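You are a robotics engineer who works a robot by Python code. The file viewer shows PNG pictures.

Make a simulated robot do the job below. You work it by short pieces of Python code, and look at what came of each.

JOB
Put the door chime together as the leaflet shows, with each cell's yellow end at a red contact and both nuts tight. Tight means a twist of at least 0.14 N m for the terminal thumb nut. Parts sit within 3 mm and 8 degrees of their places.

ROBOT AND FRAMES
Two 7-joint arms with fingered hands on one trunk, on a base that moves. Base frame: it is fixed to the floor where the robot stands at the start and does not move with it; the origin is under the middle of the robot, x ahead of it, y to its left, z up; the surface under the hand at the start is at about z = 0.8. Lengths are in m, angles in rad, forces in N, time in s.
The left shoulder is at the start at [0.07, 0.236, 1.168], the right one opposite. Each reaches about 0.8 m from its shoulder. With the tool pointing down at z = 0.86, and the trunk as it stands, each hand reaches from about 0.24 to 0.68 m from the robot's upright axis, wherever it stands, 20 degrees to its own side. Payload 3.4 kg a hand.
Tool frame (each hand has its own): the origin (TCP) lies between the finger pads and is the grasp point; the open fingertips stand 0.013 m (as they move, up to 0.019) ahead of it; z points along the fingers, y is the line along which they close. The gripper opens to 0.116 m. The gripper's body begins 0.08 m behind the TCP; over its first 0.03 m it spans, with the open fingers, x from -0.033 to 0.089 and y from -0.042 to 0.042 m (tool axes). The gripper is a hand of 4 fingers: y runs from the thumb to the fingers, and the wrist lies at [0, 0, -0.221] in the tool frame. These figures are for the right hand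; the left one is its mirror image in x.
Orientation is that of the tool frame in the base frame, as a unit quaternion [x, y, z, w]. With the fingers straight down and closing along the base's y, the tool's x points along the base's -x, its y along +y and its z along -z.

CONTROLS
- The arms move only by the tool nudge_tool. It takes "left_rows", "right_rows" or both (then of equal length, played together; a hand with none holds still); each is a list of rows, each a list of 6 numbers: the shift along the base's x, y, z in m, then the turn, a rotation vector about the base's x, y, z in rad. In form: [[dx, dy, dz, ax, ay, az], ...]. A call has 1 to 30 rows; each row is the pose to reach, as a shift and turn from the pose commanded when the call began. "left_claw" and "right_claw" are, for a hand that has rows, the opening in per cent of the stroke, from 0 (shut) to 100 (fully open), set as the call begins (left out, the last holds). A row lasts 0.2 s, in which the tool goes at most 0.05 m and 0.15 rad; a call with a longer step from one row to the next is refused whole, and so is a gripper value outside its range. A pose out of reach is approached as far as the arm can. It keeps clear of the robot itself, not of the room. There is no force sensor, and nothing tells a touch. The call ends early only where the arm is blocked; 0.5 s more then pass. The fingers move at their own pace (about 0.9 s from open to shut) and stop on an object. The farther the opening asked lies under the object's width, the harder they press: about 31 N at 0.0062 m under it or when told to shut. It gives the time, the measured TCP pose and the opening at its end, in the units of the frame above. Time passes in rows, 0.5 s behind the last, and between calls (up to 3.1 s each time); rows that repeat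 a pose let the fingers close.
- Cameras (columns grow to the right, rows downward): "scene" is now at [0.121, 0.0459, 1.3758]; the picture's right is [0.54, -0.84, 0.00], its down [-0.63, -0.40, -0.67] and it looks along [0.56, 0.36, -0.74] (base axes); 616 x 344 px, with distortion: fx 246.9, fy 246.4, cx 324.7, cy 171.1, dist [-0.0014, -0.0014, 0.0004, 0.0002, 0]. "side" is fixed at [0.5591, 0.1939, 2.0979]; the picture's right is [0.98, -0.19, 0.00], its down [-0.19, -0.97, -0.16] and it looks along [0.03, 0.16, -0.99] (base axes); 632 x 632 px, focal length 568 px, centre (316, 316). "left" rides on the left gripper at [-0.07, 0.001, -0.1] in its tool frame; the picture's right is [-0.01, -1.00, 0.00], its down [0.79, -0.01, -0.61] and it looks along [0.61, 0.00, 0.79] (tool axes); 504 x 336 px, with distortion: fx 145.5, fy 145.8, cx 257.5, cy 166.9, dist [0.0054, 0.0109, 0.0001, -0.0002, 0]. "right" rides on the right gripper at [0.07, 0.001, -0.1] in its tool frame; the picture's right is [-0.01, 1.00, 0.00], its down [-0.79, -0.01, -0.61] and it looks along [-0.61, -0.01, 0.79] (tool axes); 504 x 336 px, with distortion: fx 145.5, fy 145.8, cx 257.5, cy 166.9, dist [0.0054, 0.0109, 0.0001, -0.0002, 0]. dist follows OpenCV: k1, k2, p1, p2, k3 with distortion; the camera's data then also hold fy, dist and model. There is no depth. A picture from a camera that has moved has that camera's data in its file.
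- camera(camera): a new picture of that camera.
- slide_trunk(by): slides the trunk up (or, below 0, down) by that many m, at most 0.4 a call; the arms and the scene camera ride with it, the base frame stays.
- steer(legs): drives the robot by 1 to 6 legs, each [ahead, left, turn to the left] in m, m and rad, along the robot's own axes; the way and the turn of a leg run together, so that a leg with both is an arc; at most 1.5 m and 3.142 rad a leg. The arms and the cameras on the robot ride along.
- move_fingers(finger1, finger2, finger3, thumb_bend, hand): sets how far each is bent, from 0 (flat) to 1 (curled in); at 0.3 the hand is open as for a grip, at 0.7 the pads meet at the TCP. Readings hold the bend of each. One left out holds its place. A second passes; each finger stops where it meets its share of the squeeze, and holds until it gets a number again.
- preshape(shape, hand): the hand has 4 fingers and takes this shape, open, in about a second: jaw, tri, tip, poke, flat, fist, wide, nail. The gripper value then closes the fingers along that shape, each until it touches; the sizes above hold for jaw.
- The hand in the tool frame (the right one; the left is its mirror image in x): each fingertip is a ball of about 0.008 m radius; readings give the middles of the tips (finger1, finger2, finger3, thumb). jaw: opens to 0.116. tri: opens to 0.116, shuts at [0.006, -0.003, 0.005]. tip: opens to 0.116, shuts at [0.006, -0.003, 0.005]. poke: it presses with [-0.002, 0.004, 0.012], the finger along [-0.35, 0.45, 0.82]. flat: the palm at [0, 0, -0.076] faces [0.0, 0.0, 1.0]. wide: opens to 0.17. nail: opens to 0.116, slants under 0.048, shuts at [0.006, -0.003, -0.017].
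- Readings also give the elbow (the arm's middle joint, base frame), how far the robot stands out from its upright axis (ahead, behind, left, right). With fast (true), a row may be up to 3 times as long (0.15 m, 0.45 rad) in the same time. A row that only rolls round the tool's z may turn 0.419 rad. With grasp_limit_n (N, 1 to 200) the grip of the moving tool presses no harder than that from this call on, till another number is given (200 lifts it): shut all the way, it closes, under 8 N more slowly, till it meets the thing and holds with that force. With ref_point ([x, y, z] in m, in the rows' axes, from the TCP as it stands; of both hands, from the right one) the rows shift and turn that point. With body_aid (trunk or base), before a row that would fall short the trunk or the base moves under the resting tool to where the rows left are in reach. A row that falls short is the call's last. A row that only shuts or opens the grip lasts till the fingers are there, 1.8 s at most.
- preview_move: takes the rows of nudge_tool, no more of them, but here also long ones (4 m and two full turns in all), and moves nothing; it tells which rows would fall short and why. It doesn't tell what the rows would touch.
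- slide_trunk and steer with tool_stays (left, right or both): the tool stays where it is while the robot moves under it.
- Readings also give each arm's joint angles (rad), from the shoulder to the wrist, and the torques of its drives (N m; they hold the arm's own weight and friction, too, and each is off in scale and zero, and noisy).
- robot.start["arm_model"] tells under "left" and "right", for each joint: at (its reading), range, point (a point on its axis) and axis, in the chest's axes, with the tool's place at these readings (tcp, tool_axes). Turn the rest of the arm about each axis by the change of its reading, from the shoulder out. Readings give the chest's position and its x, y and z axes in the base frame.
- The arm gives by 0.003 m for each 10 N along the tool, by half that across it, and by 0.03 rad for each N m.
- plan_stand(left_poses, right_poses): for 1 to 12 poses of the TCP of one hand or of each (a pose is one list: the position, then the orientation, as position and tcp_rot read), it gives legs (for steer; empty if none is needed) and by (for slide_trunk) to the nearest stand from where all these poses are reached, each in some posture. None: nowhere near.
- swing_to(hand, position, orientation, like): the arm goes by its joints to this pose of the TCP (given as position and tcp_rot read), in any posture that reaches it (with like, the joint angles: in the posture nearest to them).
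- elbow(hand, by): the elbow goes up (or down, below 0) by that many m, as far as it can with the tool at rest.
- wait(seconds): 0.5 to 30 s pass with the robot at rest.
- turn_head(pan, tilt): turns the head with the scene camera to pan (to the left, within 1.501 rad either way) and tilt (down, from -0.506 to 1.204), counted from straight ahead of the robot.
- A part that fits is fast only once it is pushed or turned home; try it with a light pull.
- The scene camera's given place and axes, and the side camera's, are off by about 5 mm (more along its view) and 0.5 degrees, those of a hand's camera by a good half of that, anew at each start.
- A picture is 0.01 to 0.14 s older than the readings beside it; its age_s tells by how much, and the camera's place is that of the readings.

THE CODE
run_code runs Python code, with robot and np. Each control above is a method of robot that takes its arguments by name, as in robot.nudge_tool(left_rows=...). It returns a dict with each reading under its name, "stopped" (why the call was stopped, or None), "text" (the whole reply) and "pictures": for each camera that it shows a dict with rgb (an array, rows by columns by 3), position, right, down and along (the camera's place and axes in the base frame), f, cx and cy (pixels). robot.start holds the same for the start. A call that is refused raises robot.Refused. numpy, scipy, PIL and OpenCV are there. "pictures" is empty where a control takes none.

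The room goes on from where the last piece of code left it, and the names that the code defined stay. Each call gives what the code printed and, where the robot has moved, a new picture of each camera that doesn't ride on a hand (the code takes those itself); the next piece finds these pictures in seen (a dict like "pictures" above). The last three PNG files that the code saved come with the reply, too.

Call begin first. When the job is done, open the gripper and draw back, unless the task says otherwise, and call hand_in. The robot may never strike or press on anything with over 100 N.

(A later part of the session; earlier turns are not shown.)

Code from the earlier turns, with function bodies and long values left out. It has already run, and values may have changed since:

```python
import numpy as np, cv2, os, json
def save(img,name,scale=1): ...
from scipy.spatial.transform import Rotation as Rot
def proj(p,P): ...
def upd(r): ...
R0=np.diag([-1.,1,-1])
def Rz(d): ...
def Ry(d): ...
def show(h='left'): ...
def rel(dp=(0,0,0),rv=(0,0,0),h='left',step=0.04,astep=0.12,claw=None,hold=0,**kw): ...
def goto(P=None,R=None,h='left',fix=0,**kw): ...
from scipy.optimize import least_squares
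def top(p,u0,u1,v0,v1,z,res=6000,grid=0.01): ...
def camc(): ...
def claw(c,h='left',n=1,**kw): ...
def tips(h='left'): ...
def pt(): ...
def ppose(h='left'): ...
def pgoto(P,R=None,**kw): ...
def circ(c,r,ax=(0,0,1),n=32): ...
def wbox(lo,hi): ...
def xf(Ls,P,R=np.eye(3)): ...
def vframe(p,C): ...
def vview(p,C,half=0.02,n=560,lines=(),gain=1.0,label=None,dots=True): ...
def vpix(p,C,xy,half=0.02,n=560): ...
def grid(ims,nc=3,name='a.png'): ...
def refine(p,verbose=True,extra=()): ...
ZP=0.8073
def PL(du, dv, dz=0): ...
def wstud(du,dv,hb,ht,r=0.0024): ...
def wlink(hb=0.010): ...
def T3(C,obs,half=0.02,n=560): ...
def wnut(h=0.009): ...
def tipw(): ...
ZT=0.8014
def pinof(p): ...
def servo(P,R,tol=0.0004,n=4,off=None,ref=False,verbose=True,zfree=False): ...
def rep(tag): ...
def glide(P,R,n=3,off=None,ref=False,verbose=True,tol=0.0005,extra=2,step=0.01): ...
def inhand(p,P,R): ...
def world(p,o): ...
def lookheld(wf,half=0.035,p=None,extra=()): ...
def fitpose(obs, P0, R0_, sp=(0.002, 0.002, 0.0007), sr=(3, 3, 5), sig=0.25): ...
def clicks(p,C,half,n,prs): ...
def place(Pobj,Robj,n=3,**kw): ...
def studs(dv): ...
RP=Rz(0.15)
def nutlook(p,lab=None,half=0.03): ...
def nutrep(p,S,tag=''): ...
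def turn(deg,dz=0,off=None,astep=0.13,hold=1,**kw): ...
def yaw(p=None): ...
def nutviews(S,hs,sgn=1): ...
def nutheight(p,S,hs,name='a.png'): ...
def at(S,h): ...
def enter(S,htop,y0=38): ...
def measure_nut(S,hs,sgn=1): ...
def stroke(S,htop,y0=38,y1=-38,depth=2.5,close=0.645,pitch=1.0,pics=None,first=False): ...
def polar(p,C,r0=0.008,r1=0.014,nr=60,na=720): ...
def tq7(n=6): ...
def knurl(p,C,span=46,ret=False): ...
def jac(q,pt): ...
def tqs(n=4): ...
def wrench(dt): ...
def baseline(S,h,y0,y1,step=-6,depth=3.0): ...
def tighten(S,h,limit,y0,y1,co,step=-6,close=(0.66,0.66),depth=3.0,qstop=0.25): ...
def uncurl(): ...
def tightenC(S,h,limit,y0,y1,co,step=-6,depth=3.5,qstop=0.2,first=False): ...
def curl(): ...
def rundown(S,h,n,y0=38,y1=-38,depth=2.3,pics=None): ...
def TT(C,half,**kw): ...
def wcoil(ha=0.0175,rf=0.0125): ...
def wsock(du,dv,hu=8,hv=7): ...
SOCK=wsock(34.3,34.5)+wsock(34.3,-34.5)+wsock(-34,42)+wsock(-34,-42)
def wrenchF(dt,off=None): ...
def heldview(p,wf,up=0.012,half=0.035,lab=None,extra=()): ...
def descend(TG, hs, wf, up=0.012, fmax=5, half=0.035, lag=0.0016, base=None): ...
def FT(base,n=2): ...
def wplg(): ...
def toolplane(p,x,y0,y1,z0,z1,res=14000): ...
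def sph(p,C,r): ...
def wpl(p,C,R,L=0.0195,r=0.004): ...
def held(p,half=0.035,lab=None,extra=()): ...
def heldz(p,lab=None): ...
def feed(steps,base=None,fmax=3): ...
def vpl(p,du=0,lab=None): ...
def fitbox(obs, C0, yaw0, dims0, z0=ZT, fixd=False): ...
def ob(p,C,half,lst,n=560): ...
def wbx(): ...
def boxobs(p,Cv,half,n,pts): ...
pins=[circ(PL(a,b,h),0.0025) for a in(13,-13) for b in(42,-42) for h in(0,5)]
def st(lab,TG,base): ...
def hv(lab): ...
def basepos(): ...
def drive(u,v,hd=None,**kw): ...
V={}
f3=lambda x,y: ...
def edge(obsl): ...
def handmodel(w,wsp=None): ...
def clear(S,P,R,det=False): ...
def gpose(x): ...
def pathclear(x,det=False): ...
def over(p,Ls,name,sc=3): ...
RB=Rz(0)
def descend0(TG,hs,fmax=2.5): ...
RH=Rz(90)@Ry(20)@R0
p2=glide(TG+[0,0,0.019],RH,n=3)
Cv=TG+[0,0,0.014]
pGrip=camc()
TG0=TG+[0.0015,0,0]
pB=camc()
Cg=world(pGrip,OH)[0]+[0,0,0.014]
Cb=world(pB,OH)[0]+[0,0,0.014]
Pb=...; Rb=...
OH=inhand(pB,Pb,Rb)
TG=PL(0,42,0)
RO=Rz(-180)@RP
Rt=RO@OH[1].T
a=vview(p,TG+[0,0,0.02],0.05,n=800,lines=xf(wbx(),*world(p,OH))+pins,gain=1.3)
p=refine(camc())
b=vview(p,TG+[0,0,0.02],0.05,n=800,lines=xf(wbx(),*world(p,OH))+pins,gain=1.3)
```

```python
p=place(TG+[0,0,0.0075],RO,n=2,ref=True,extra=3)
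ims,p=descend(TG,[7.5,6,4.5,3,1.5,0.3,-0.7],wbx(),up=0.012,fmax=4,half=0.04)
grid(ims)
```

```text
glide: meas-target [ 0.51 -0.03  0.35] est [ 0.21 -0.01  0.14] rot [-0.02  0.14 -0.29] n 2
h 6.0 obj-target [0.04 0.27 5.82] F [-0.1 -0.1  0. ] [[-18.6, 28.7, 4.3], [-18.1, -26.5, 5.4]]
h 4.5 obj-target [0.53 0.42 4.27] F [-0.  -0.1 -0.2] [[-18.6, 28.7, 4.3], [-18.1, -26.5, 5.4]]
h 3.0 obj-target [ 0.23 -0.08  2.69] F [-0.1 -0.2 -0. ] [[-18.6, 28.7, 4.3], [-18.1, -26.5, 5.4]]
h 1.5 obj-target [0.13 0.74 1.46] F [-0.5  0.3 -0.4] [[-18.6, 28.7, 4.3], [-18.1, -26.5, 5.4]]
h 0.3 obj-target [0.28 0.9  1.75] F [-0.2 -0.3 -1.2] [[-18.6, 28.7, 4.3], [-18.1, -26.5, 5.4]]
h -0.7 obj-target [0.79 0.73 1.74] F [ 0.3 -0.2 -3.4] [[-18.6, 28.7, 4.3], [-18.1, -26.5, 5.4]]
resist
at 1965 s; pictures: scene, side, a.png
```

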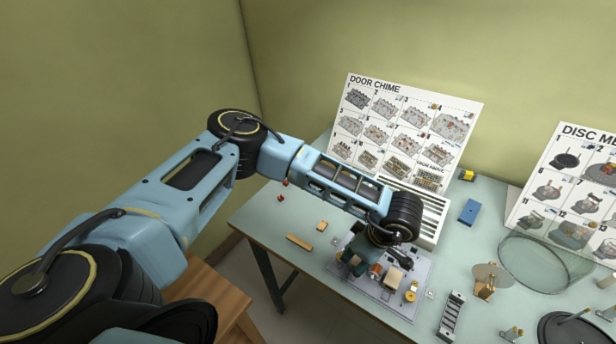

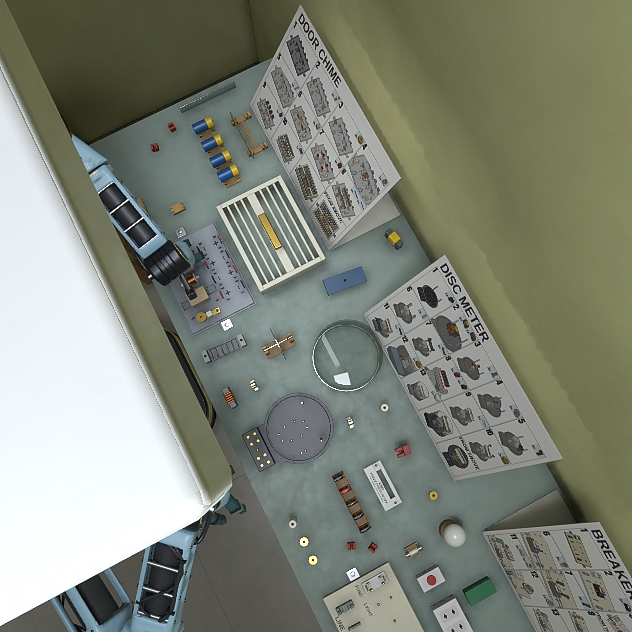

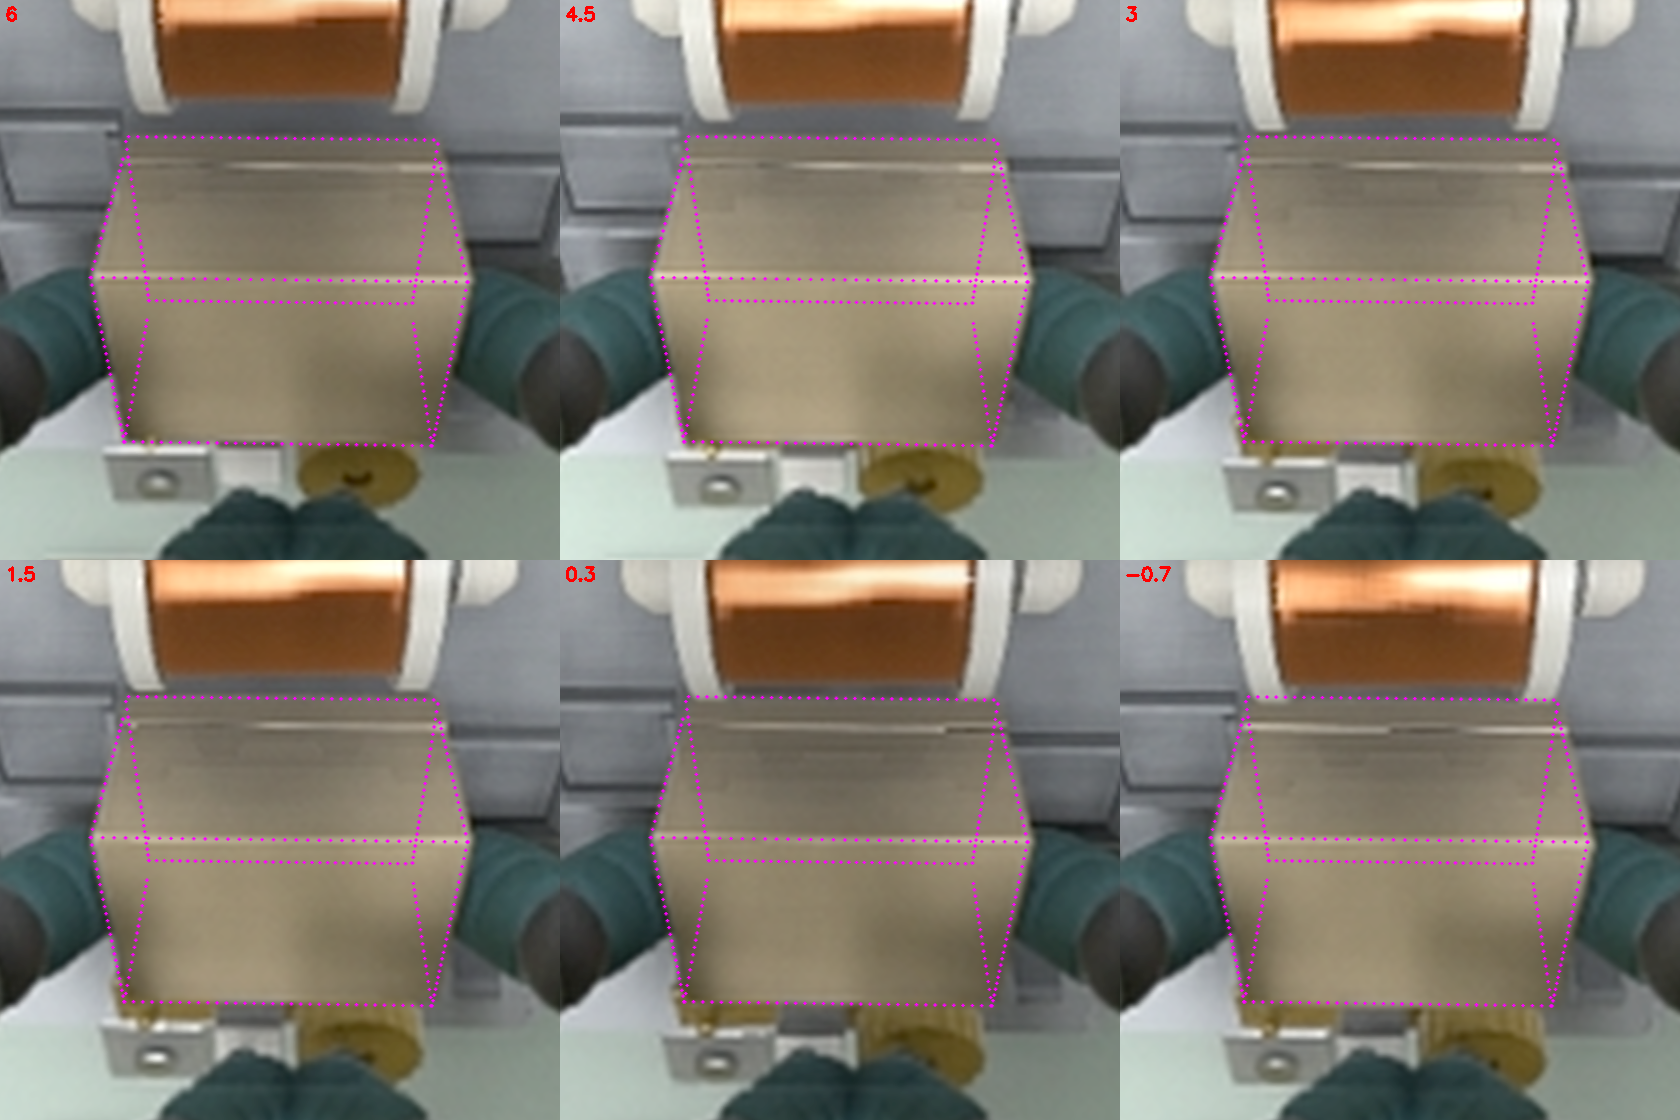

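```python
rel([0,0,0.0018],step=0.001,hold=1)
B0=tqs(3)
claw(0,n=2,grasp_limit_n=24)
ims=[];tot=0
for k in range(7):
    rel([0,0,-0.0013],step=0.001,hold=1);tot+=1.3;p,F=st('push%d'%k,TG,B0)
    if k in(0,2): ims.append(vview(p,TG+[0,0,0.012],0.04,lines=xf(wbx(),TG,RO),gain=1.3,label=k))
    if -F[2]>12:break
ims.append(vview(p,TG+[0,0,0.012],0.04,lines=xf(wbx(),TG,RO),gain=1.3,label=k))
for k,dz in enumerate((tot-1.0,1.2,1.0)):
    rel([0,0,dz/1000],step=0.002,hold=1);p,F=st('up%d'%k,TG,B0)
    ims.append(vview(p,TG+[0,0,0.012],0.04,lines=xf(wbx(),TG,RO),gain=1.3,label='up%d'%k))
    if F[2]>2:break
grid(ims)
```

```text
push0 obj-target [0.59 0.7  1.7 ] F [ 0.1 -0.5 -1.8] [[-18.8, 28.0, 4.0], [-17.5, -26.0, 4.1]]
push1 obj-target [0.55 0.63 1.52] F [-0.4 -1.1 -4.1] [[-18.8, 28.0, 4.0], [-17.5, -26.0, 4.1]]
push2 obj-target [ 0.22 -0.38 -0.04] F [ 0.5  0.3 -9. ] [[-18.8, 28.0, 4.0], [-17.5, -26.0, 4.1]]
push3 obj-target [ 0.37 -0.24 -0.32] F [  0.7   0.7 -12.2] [[-18.8, 28.0, 4.0], [-17.5, -26.0, 4.1]]
up0 obj-target [ 0.15 -0.27  0.43] F [ 1.5  0.4 -2. ] [[-18.8, 28.0, 4.0], [-17.5, -26.0, 4.1]]
up1 obj-target [0.59 0.11 0.4 ] F [2.6 1.2 1.2] [[-18.8, 28.0, 4.0], [-17.5, -26.0, 4.1]]
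up2 obj-target [0.24 0.27 0.7 ] F [-0.6  2.6  4.6] [[-18.8, 28.0, 4.0], [-17.5, -26.0, 4.1]]
at 1977 s; pictures: scene, side, a.png
```

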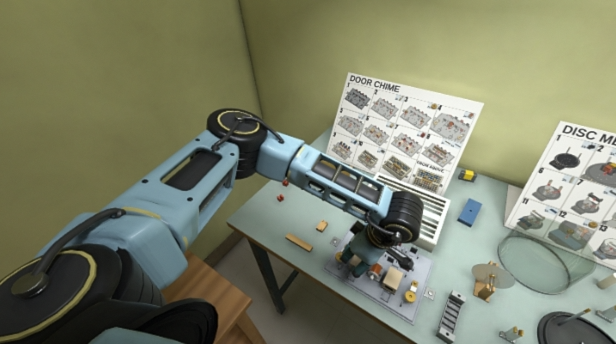

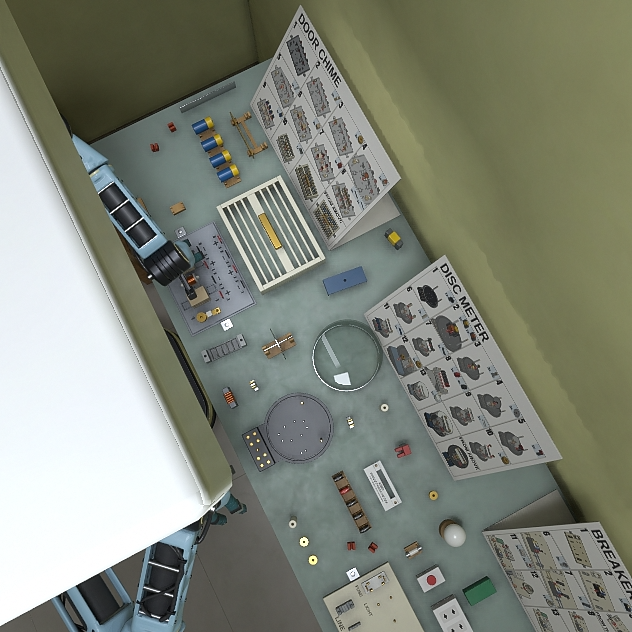

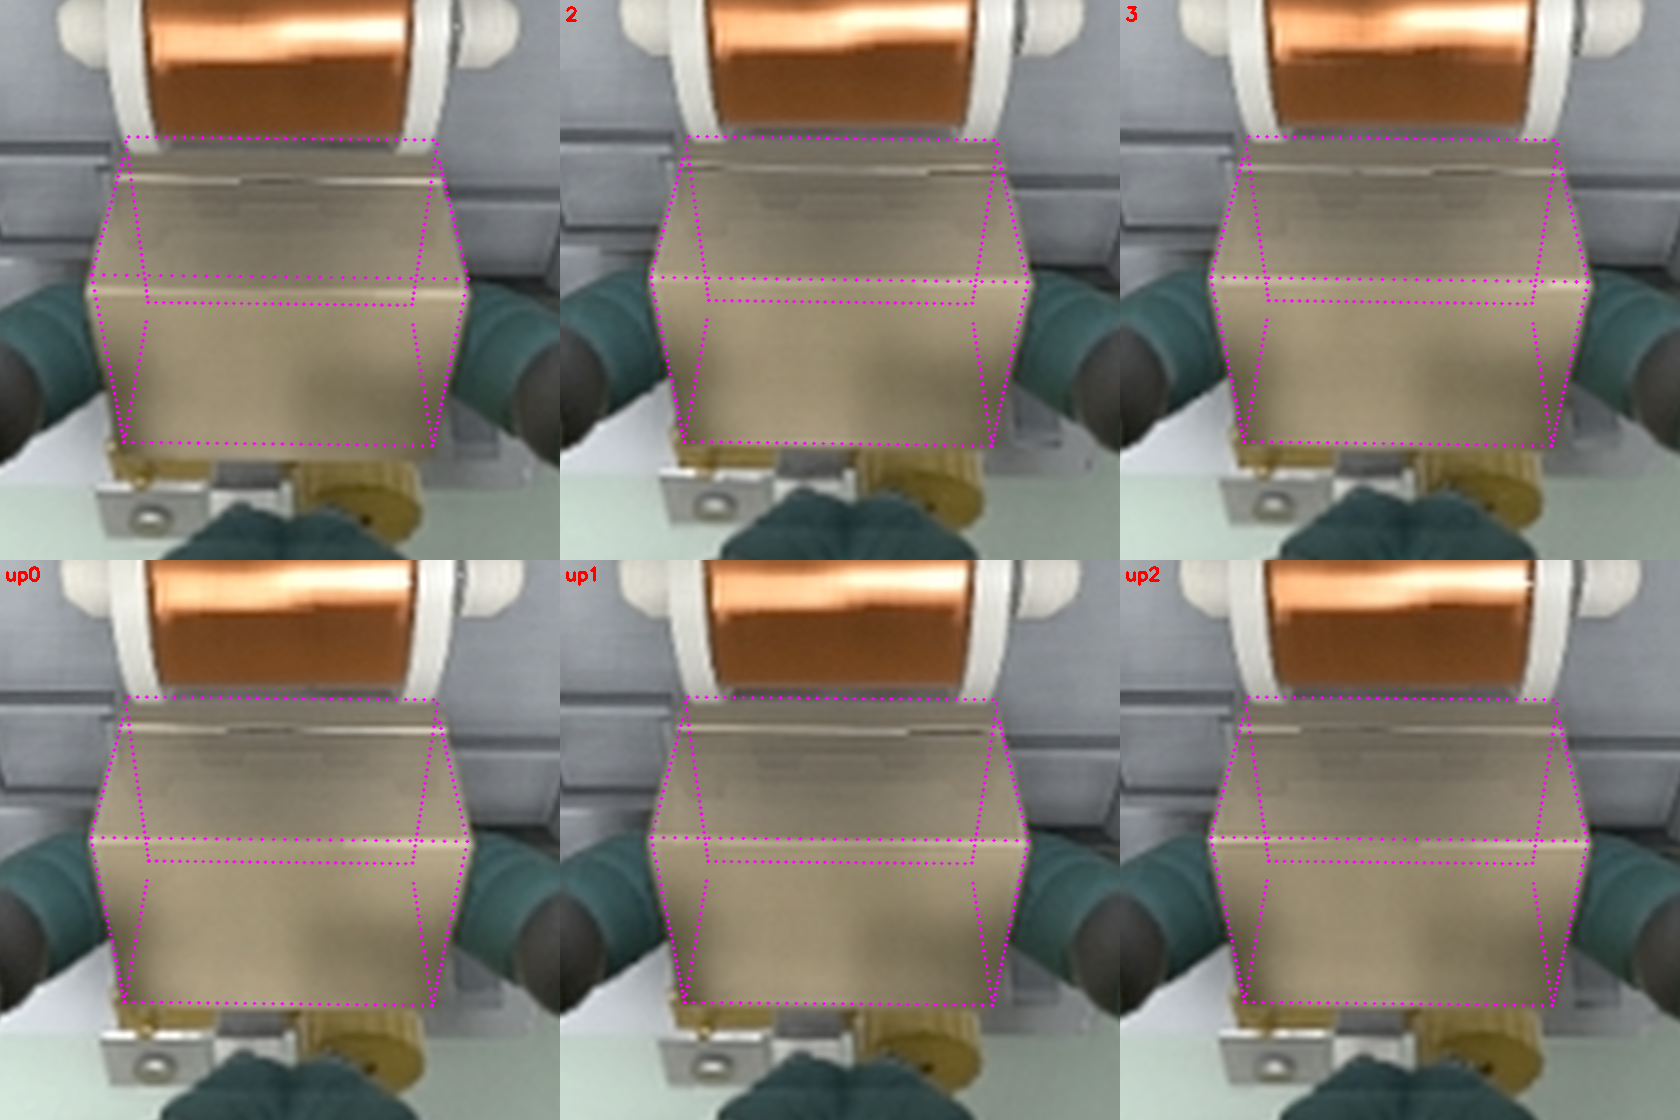

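```python
rel([0,0,-0.0018],step=0.002,hold=1)
claw(44,n=4);pt()
rel([0,0,0.02],step=0.005);rel([0,0,0.06],step=0.03)
pgoto([0.47,0.42,0.90],Ry(-10)@R0,claw=100,grasp_limit_n=10);upd(robot.wait(seconds=1))
p=refine(camc());V['top']=p;save(top(p,0.40,0.53,0.31,0.53,ZP+0.029,res=5000),'a.png')
pgoto([0.48,0.60,0.92],R0,claw=40)
M1=np.array([0.525,0.764,0.808]);M2=np.array([0.580,0.785,0.808])
V['a']=glide([0.55,0.76,0.86],Ry(10)@R0,n=2,step=0.03)
V['b']=glide([0.55,0.77,0.86],Rz(-80)@Ry(10)@R0,n=2,step=0.03)
V['c']=glide([0.55,0.78,0.86],Rz(80)@Ry(10)@R0,n=3,step=0.03)
grid([vview(V[k],M,0.018,gain=1.3,label=k) for M in(M1,M2) for k in 'abc'],3,'b.png')
```

```text
0.0509 [0.52, 0.53, 0.53, 0.52] [[-18.7, 33.8, 3.9], [18.6, 33.2, 3.5], [20.1, -32.9, 4.8], [-18.3, -33.6, 4.9]]
refine 8 [ 0.28 -0.06  0.29] [ 0.01 -0.11 -0.03]
glide: meas-target [-0.74  0.5  -0.22] est [-0.3   0.2  -0.09] rot [-0.49 -0.02 -0.03] n 2
glide: meas-target [-3.4   1.22  0.43] est [-1.36  0.49  0.17] rot [ 0.02 -0.4  -0.19] n 4
glide: meas-target [-4.95  4.08  0.76] est [-1.98  1.63  0.31] rot [0.12 0.01 0.16] n 5
at 2005 s; pictures: scene, side, a.png, b.png
```

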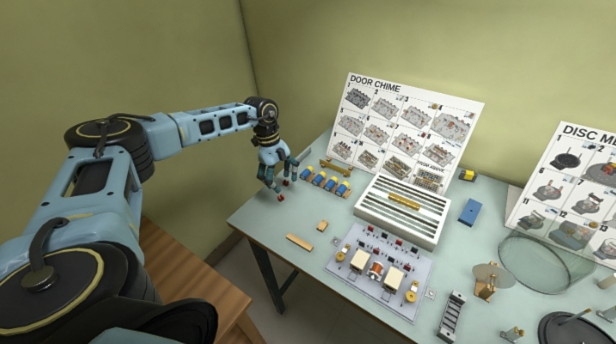

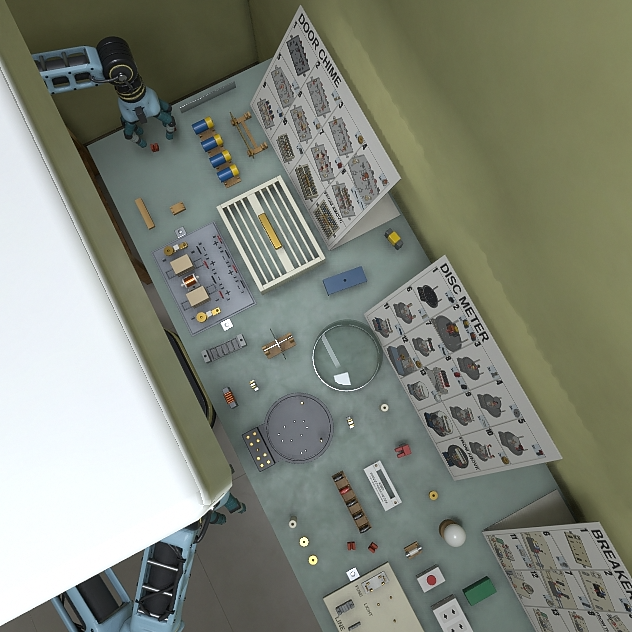

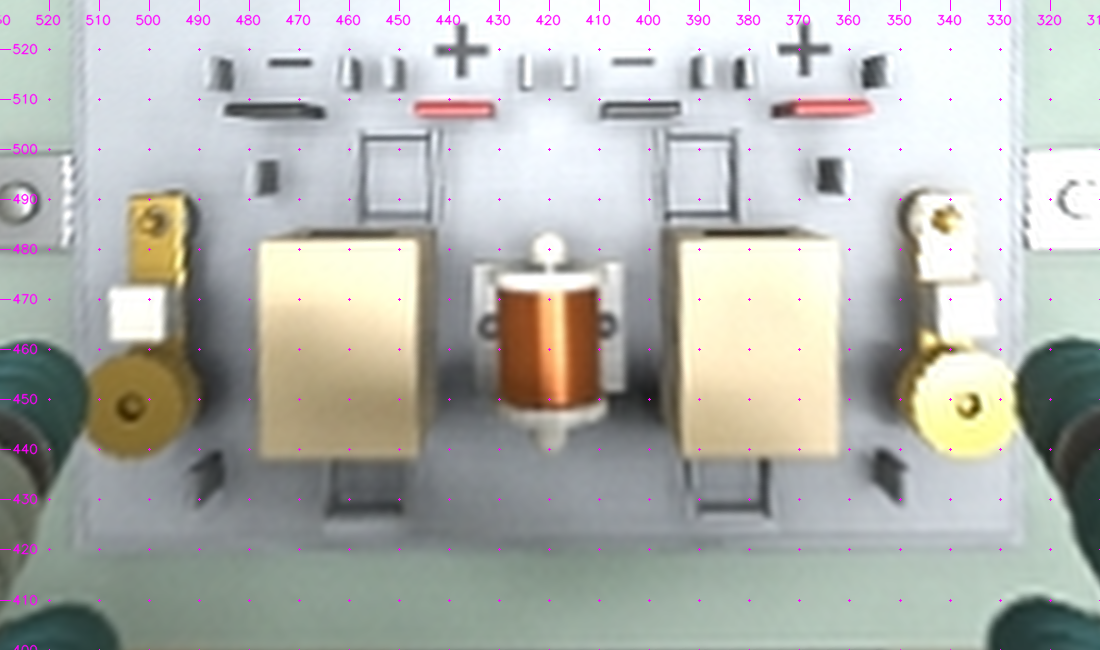

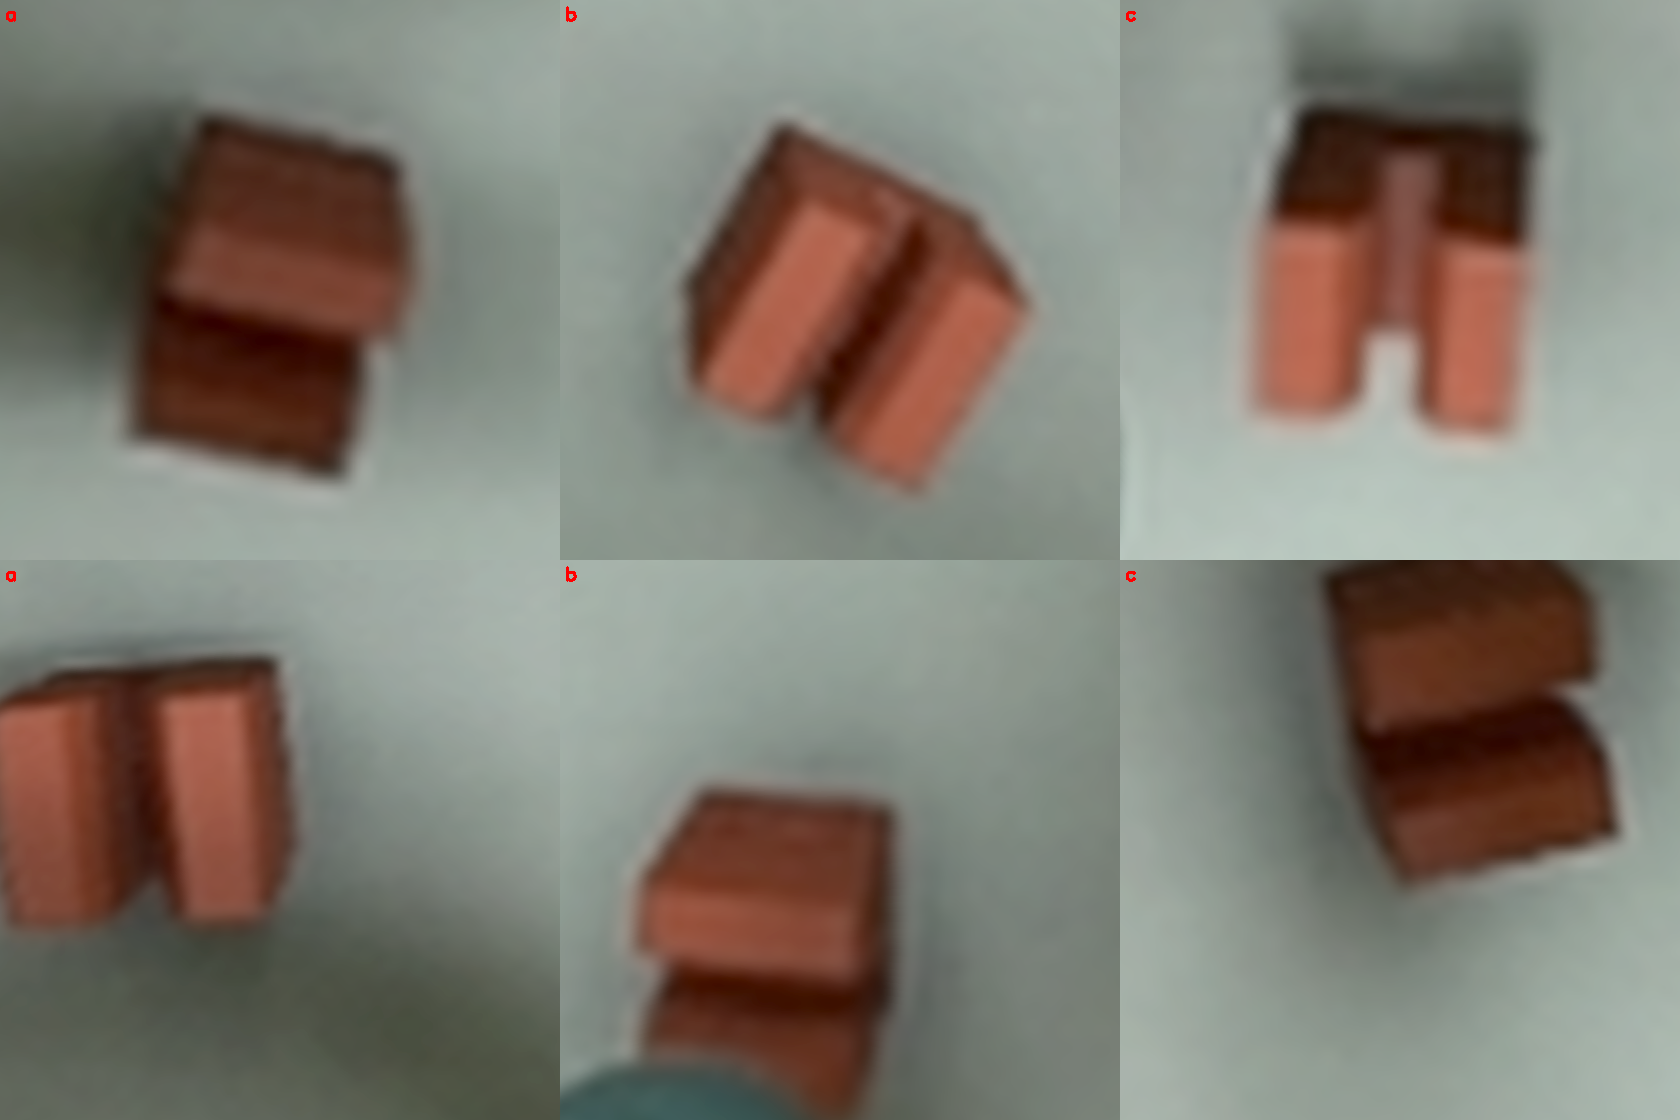

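```python
o=ob(V['a'],M1,0.018,[((1,1,0),(203,113)),((1,-1,0),(401,158)),((-1,1,1),(128,435)),((-1,-1,1),(347,481))])+\
 ob(V['c'],M1,0.018,[((1,1,0),(1536,127)),((-1,1,0),(1303,101)),((-1,1,1),(1262,222)),((1,1,1),(1529,248)),((1,-1,1),(1511,437)),((-1,-1,1),(1252,414))])+\
 ob(V['b'],M1,0.018,[((1,-1,0),(780,120)),((-1,-1,0),(975,218)),((-1,-1,1),(1031,305)),((-1,1,1),(920,495)),((1,1,1),(700,390)),((1,-1,1),(808,198)),((1,1,0),(683,288))])
MA,yMA,DM=fitbox(o,M1,-15,[0.016,0.014,0.016])
print(SOCK if 'SOCK' in globals() else '')
# sockets close up from earlier top picture
p=V['top'];grid([vview(p,PL(34.3,34.5,2),0.016,lines=[],gain=1.0),vview(p,PL(34.3,-34.5,2),0.016,lines=[],gain=1.0)],2)
```

```text
centre [524.69 764.93] yaw -16.0 dims [15.64 14.01 14.93] res [-0.5 -0.5  0.1  0.  -0.4 -0.4 -0.6 -0.1 -0.5  0.5 -0.9  0.7 -0.2  0.3 -0.7  0.3 -0.8  0.4 -0.1  0.2 -0.2 -0.3  0.4 -0.1 -0.5  0.  -0.6 -0.5 -0.5
 -0.1 -0.3  0.  -0.5  0.3]
[array([[0.4862, 0.4478, 0.8073],
       [0.5022, 0.4478, 0.8073],
       [0.5022, 0.4618, 0.8073],
       [0.4862, 0.4618, 0.8073],
       [0.4862, 0.4478, 0.8073]]), array([[0.4864, 0.3788, 0.8073],
       [0.5024, 0.3788, 0.8073],
       [0.5024, 0.3928, 0.8073],
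       [0.4864, 0.3928, 0.8073],
       [0.4864, 0.3788, 0.8073]]), array([[0.4179, 0.4551, 0.8073],
       [0.4339, 0.4551, 0.8073],
       [0.4339, 0.4691, 0.8073],
       [0.4179, 0.4691, 0.8073],
       [0.4179, 0.4551, 0.8073]]), array([[0.4181, 0.3711, 0.8073],
       [0.4341, 0.3711, 0.8073],
       [0.4341, 0.3851, 0.8073],
       [0.4181, 0.3851, 0.8073],
       [0.4181, 0.3711, 0.8073]])]
at 2005 s; pictures: a.png
```

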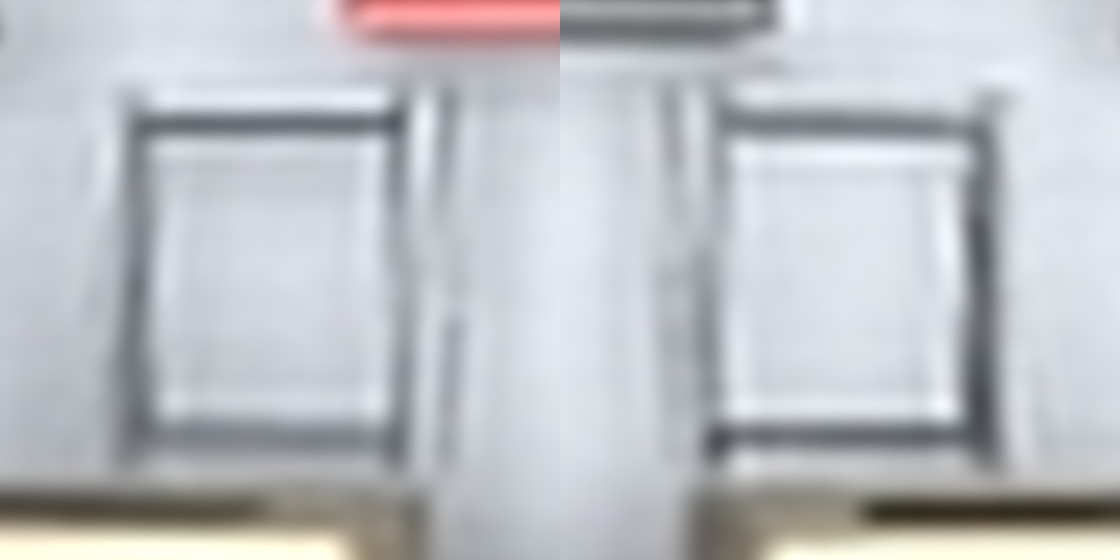

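```python
DM=np.array([0.016,0.014,0.015])
def wmt(): 
    L=wbox([-DM[0]/2,-DM[1]/2,0],[DM[0]/2,DM[1]/2,DM[2]])
    return L+[np.array([[s*0.0032,-DM[1]/2,DM[2]],[s*0.0032,DM[1]/2,DM[2]]]) for s in(1,-1)]
RM=Rz(yMA);RH=RM@R0
pgoto(MA+[0,0,0.06],RH,claw=24)
p=glide(MA+[0,0,0.03],RH,n=2);V['a']=p
p2=glide(MA+[0,0,0.0097],RH,n=3);V['b']=p2
grid([vview(q,MA+[0,0,0.008],0.025,n=700,lines=xf(wmt(),MA,RM),gain=1.3) for q in(p,p2)],2)
save(top(V['top'],0.485,0.55,0.33,0.51,ZP,res=7000),'b.png')
```

```text
glide: meas-target [-0.6  -0.05 -0.04] est [-0.24 -0.02 -0.02] rot [-0.12  0.32  0.13] n 2
glide: meas-target [-0.16  0.35 -0.08] est [-0.06  0.14 -0.03] rot [-0.18 -0.24  0.06] n 5
at 2013 s; pictures: scene, side, a.png, b.png
```

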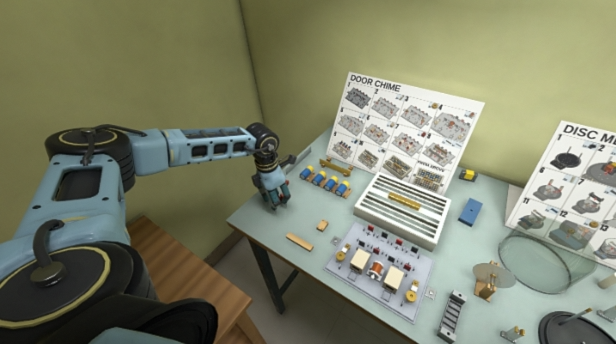

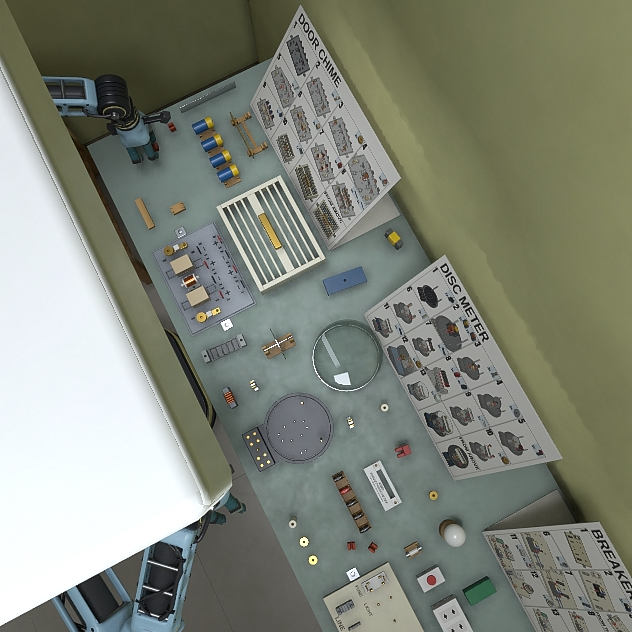

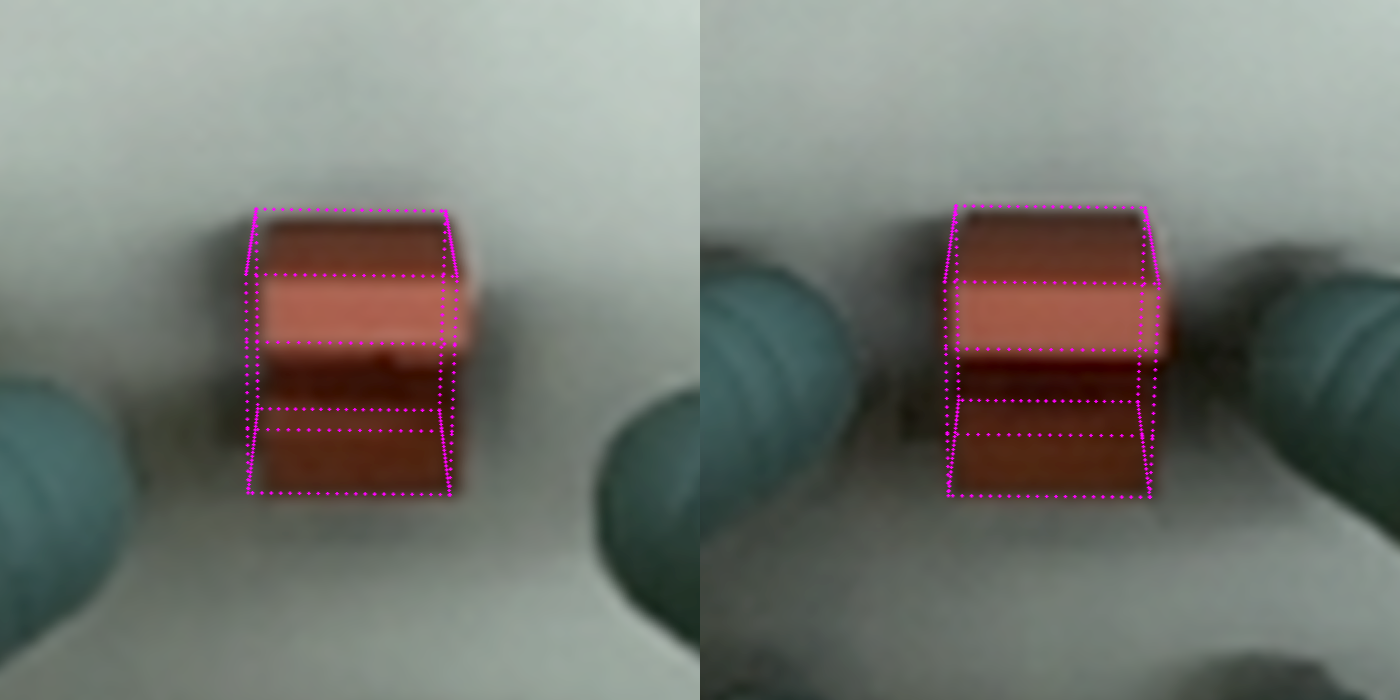

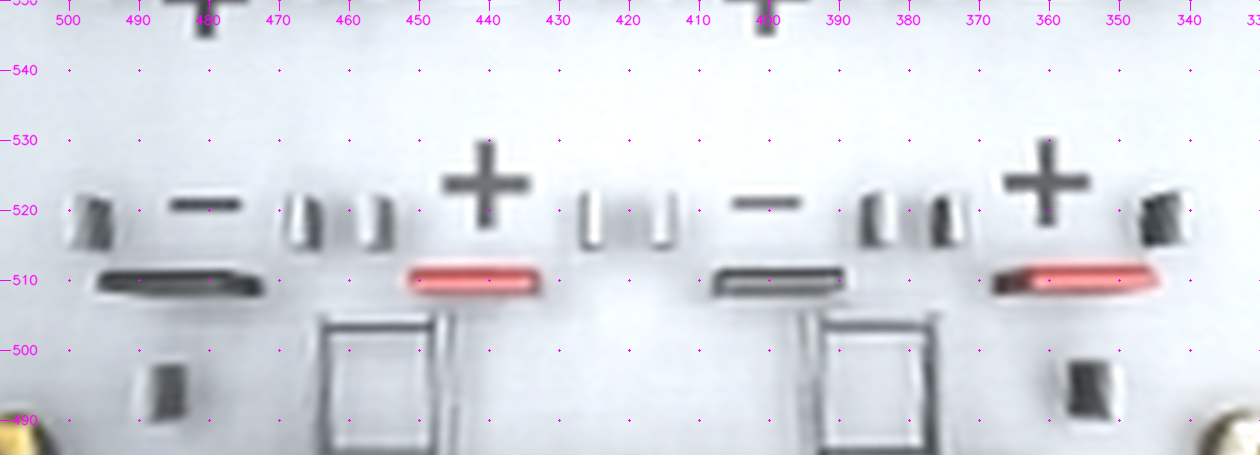

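```python
rel(RM@[-0.0002,-0.0007,0],hold=1)
claw(0,n=6,grasp_limit_n=10);upd(robot.wait(seconds=0.5));pt()
pGrip=camc();OH=inhand(pGrip,MA+RM@[-0.0003,-0.0006,0],RM)
rel([0,0,0.008],step=0.003,hold=1);pA=camc();pt()
rel([0,0,0.04],step=0.015,hold=1);pB=camc();pt()
def mv(q,lines=True,half=0.016,n=560): 
    C,Rr=world(q,OH);return vview(q,C+[0,0,0.008],half,n=n,lines=xf(wmt(),C,Rr) if lines else [],gain=1.4)
grid([mv(pGrip),mv(pA),mv(pB,False)])
```

```text
0.008 [0.68, 0.72, 0.71, 0.65] [[-19.7, 10.2, 4.2], [18.5, 4.2, 3.5], [19.1, -5.8, 4.5], [-18.8, -13.6, 4.2]]
0.008 [0.68, 0.72, 0.71, 0.65] [[-19.7, 10.2, 4.2], [18.5, 4.2, 3.5], [19.1, -5.8, 4.5], [-18.8, -13.6, 4.2]]
0.008 [0.68, 0.72, 0.71, 0.65] [[-19.7, 10.2, 4.2], [18.5, 4.2, 3.5], [19.1, -5.8, 4.5], [-18.8, -13.6, 4.2]]
at 2019 s; pictures: scene, side, a.png
```

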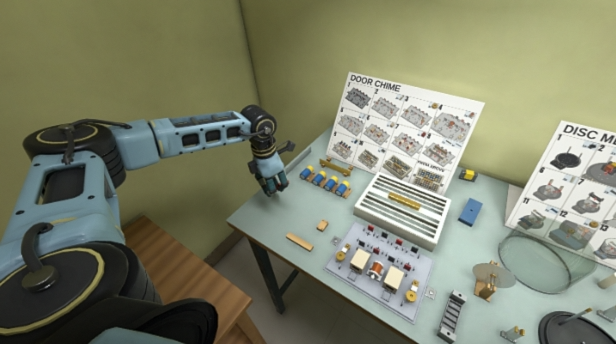

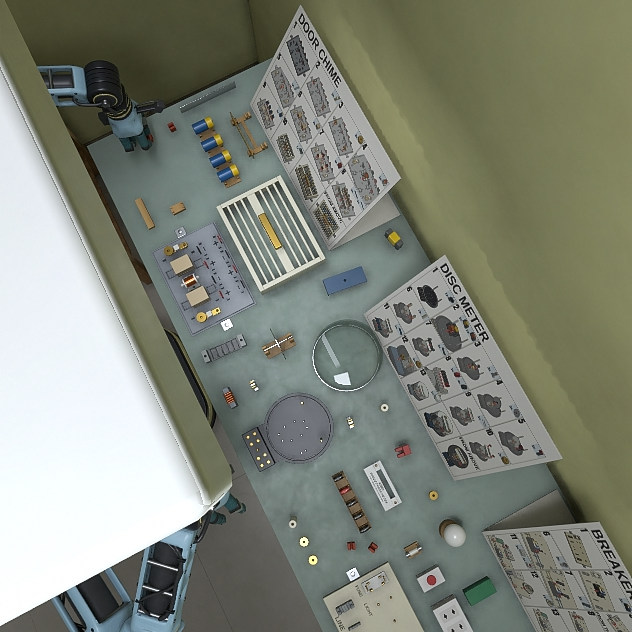

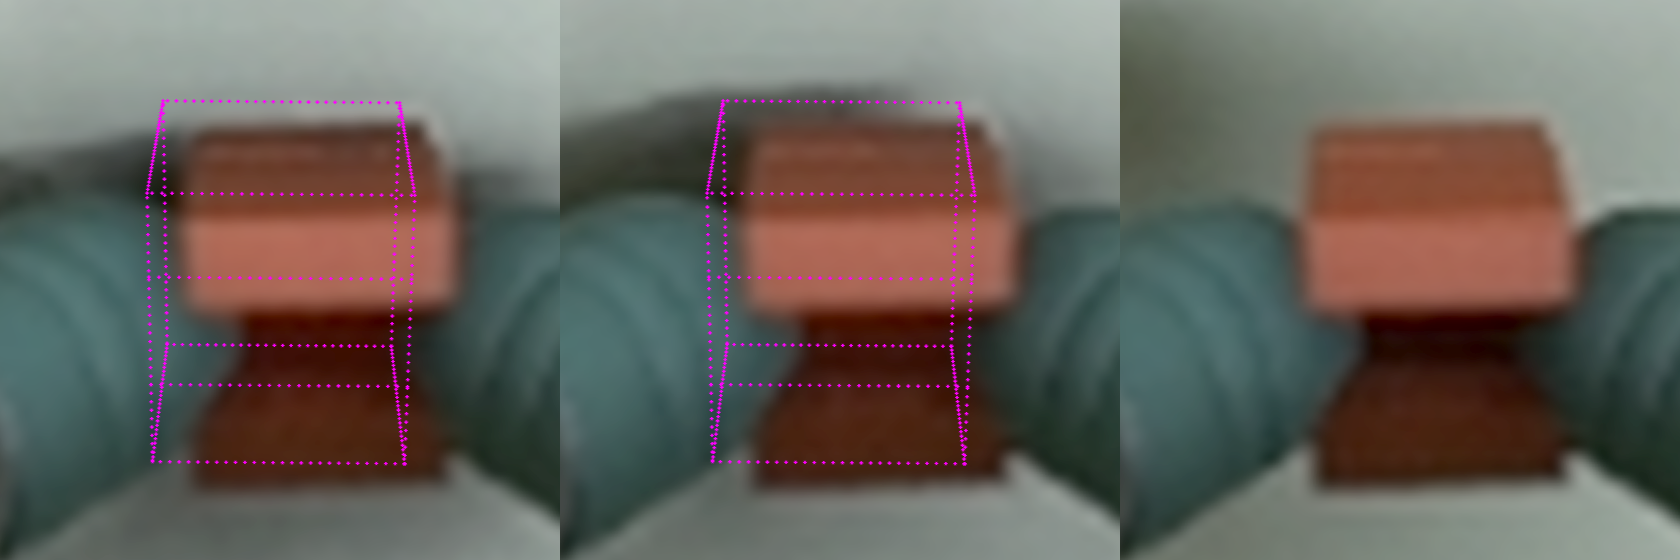

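```python
def mtfit(q,pts,half=0.016,n=560,xpin=-0.0192):
    global OH
    C,Rr=world(q,OH);Cv=C+[0,0,0.008]
    Ms=[(1,1,0),(1,-1,0),(1,1,1),(1,-1,1),(-1,1,1),(-1,-1,1)]
    obs=[(np.array([m[0]*DM[0]/2,m[1]*DM[1]/2,m[2]*DM[2]]),vpix(q,Cv,(xy[0]%n,xy[1]%n),half,n)) for m,xy in zip(Ms,pts) if xy is not None]
    Pt,Rt=q['tool']
    def f(x):
        R2=Rot.from_rotvec(x[3:]).as_matrix()@Rr;P2=C+x[:3]
        xt=(Rt.T@(P2+R2@[0,0,0.011]-Pt))[0]
        return np.r_[np.concatenate([(proj(q,P2+R2@m)[0]-uv)/0.25 for m,uv in obs]),x[:3]/[0.002,0.002,0.0007],x[3:]/np.radians([3,2,4]),(xt-xpin)/0.0005]
    s=least_squares(f,np.zeros(6),x_scale=0.001);x=s.x
    R2=Rot.from_rotvec(x[3:]).as_matrix()@Rr
    OH=inhand(q,C+x[:3],R2)
    print('d',(x[:3]*1000).round(2),'rot',np.degrees(x[3:]).round(2),'res',(s.fun[:-7]*.25).round(2),'xpin',round(s.fun[-1]*.5,2),'OH',(OH[0]*1000).round(2))
mtfit(pB,[(1313,127),(1547,119),(1302,217),(1577,213),(1314,490),(1568,484)])
TG=PL(-34,42,0);RO=RP
Rt=RO@OH[1].T
goto(TG+[-0.01,0.0,0.06]-Rt@OH[0],Rt,step=0.025);show()
p=place(TG+[-0.012,0,0.035],RO,n=2,ref=True);p=refine(camc());V['a']=p
def sv(p,TG,half=0.022,n=560,lab=None,du=None):
    return vview(p,TG+[0,0,0.006],half,n=n,lines=xf(wmt(),*world(p,OH))+xf(wbox([-0.008,-0.007,0],[0.008,0.007,0])[:1],TG,RP),gain=1.4,label=lab)
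a=sv(p,TG,0.035,800)
p=place(TG+[0,0,0.008],RO,n=4,ref=True);p=refine(camc());V['b']=p
grid([a,sv(p,TG,0.035,800)],2);save(p['rgb'],'b.png',2)
```

```text
d [-1.57 -1.55  0.88] rot [1.3  0.34 1.32] res [-0.12 -0.11  0.1   0.16  0.23  0.11 -0.27 -0.01  0.05 -0.14 -0.01 -0.11] xpin 0.15 OH [-18.86  -1.22  14.68]
left P [0.3978 0.4632 0.8835] rpy [-0.81 -0.81 -0.97] w 0.008 q [1.475, 0.855, -1.707, 2.272, -1.768, 1.435, -0.169] stop None
glide: meas-target [-0.03  0.49  0.18] est [-0.01  0.2   0.07] rot [-0.06  0.01  0.12] n 2
no marks
glide: meas-target [-0.73  0.65 -0.38] est [-0.29  0.26 -0.15] rot [-0.05  0.14  0.11] n 4
no marks
at 2026 s; pictures: scene, side, a.png, b.png
```

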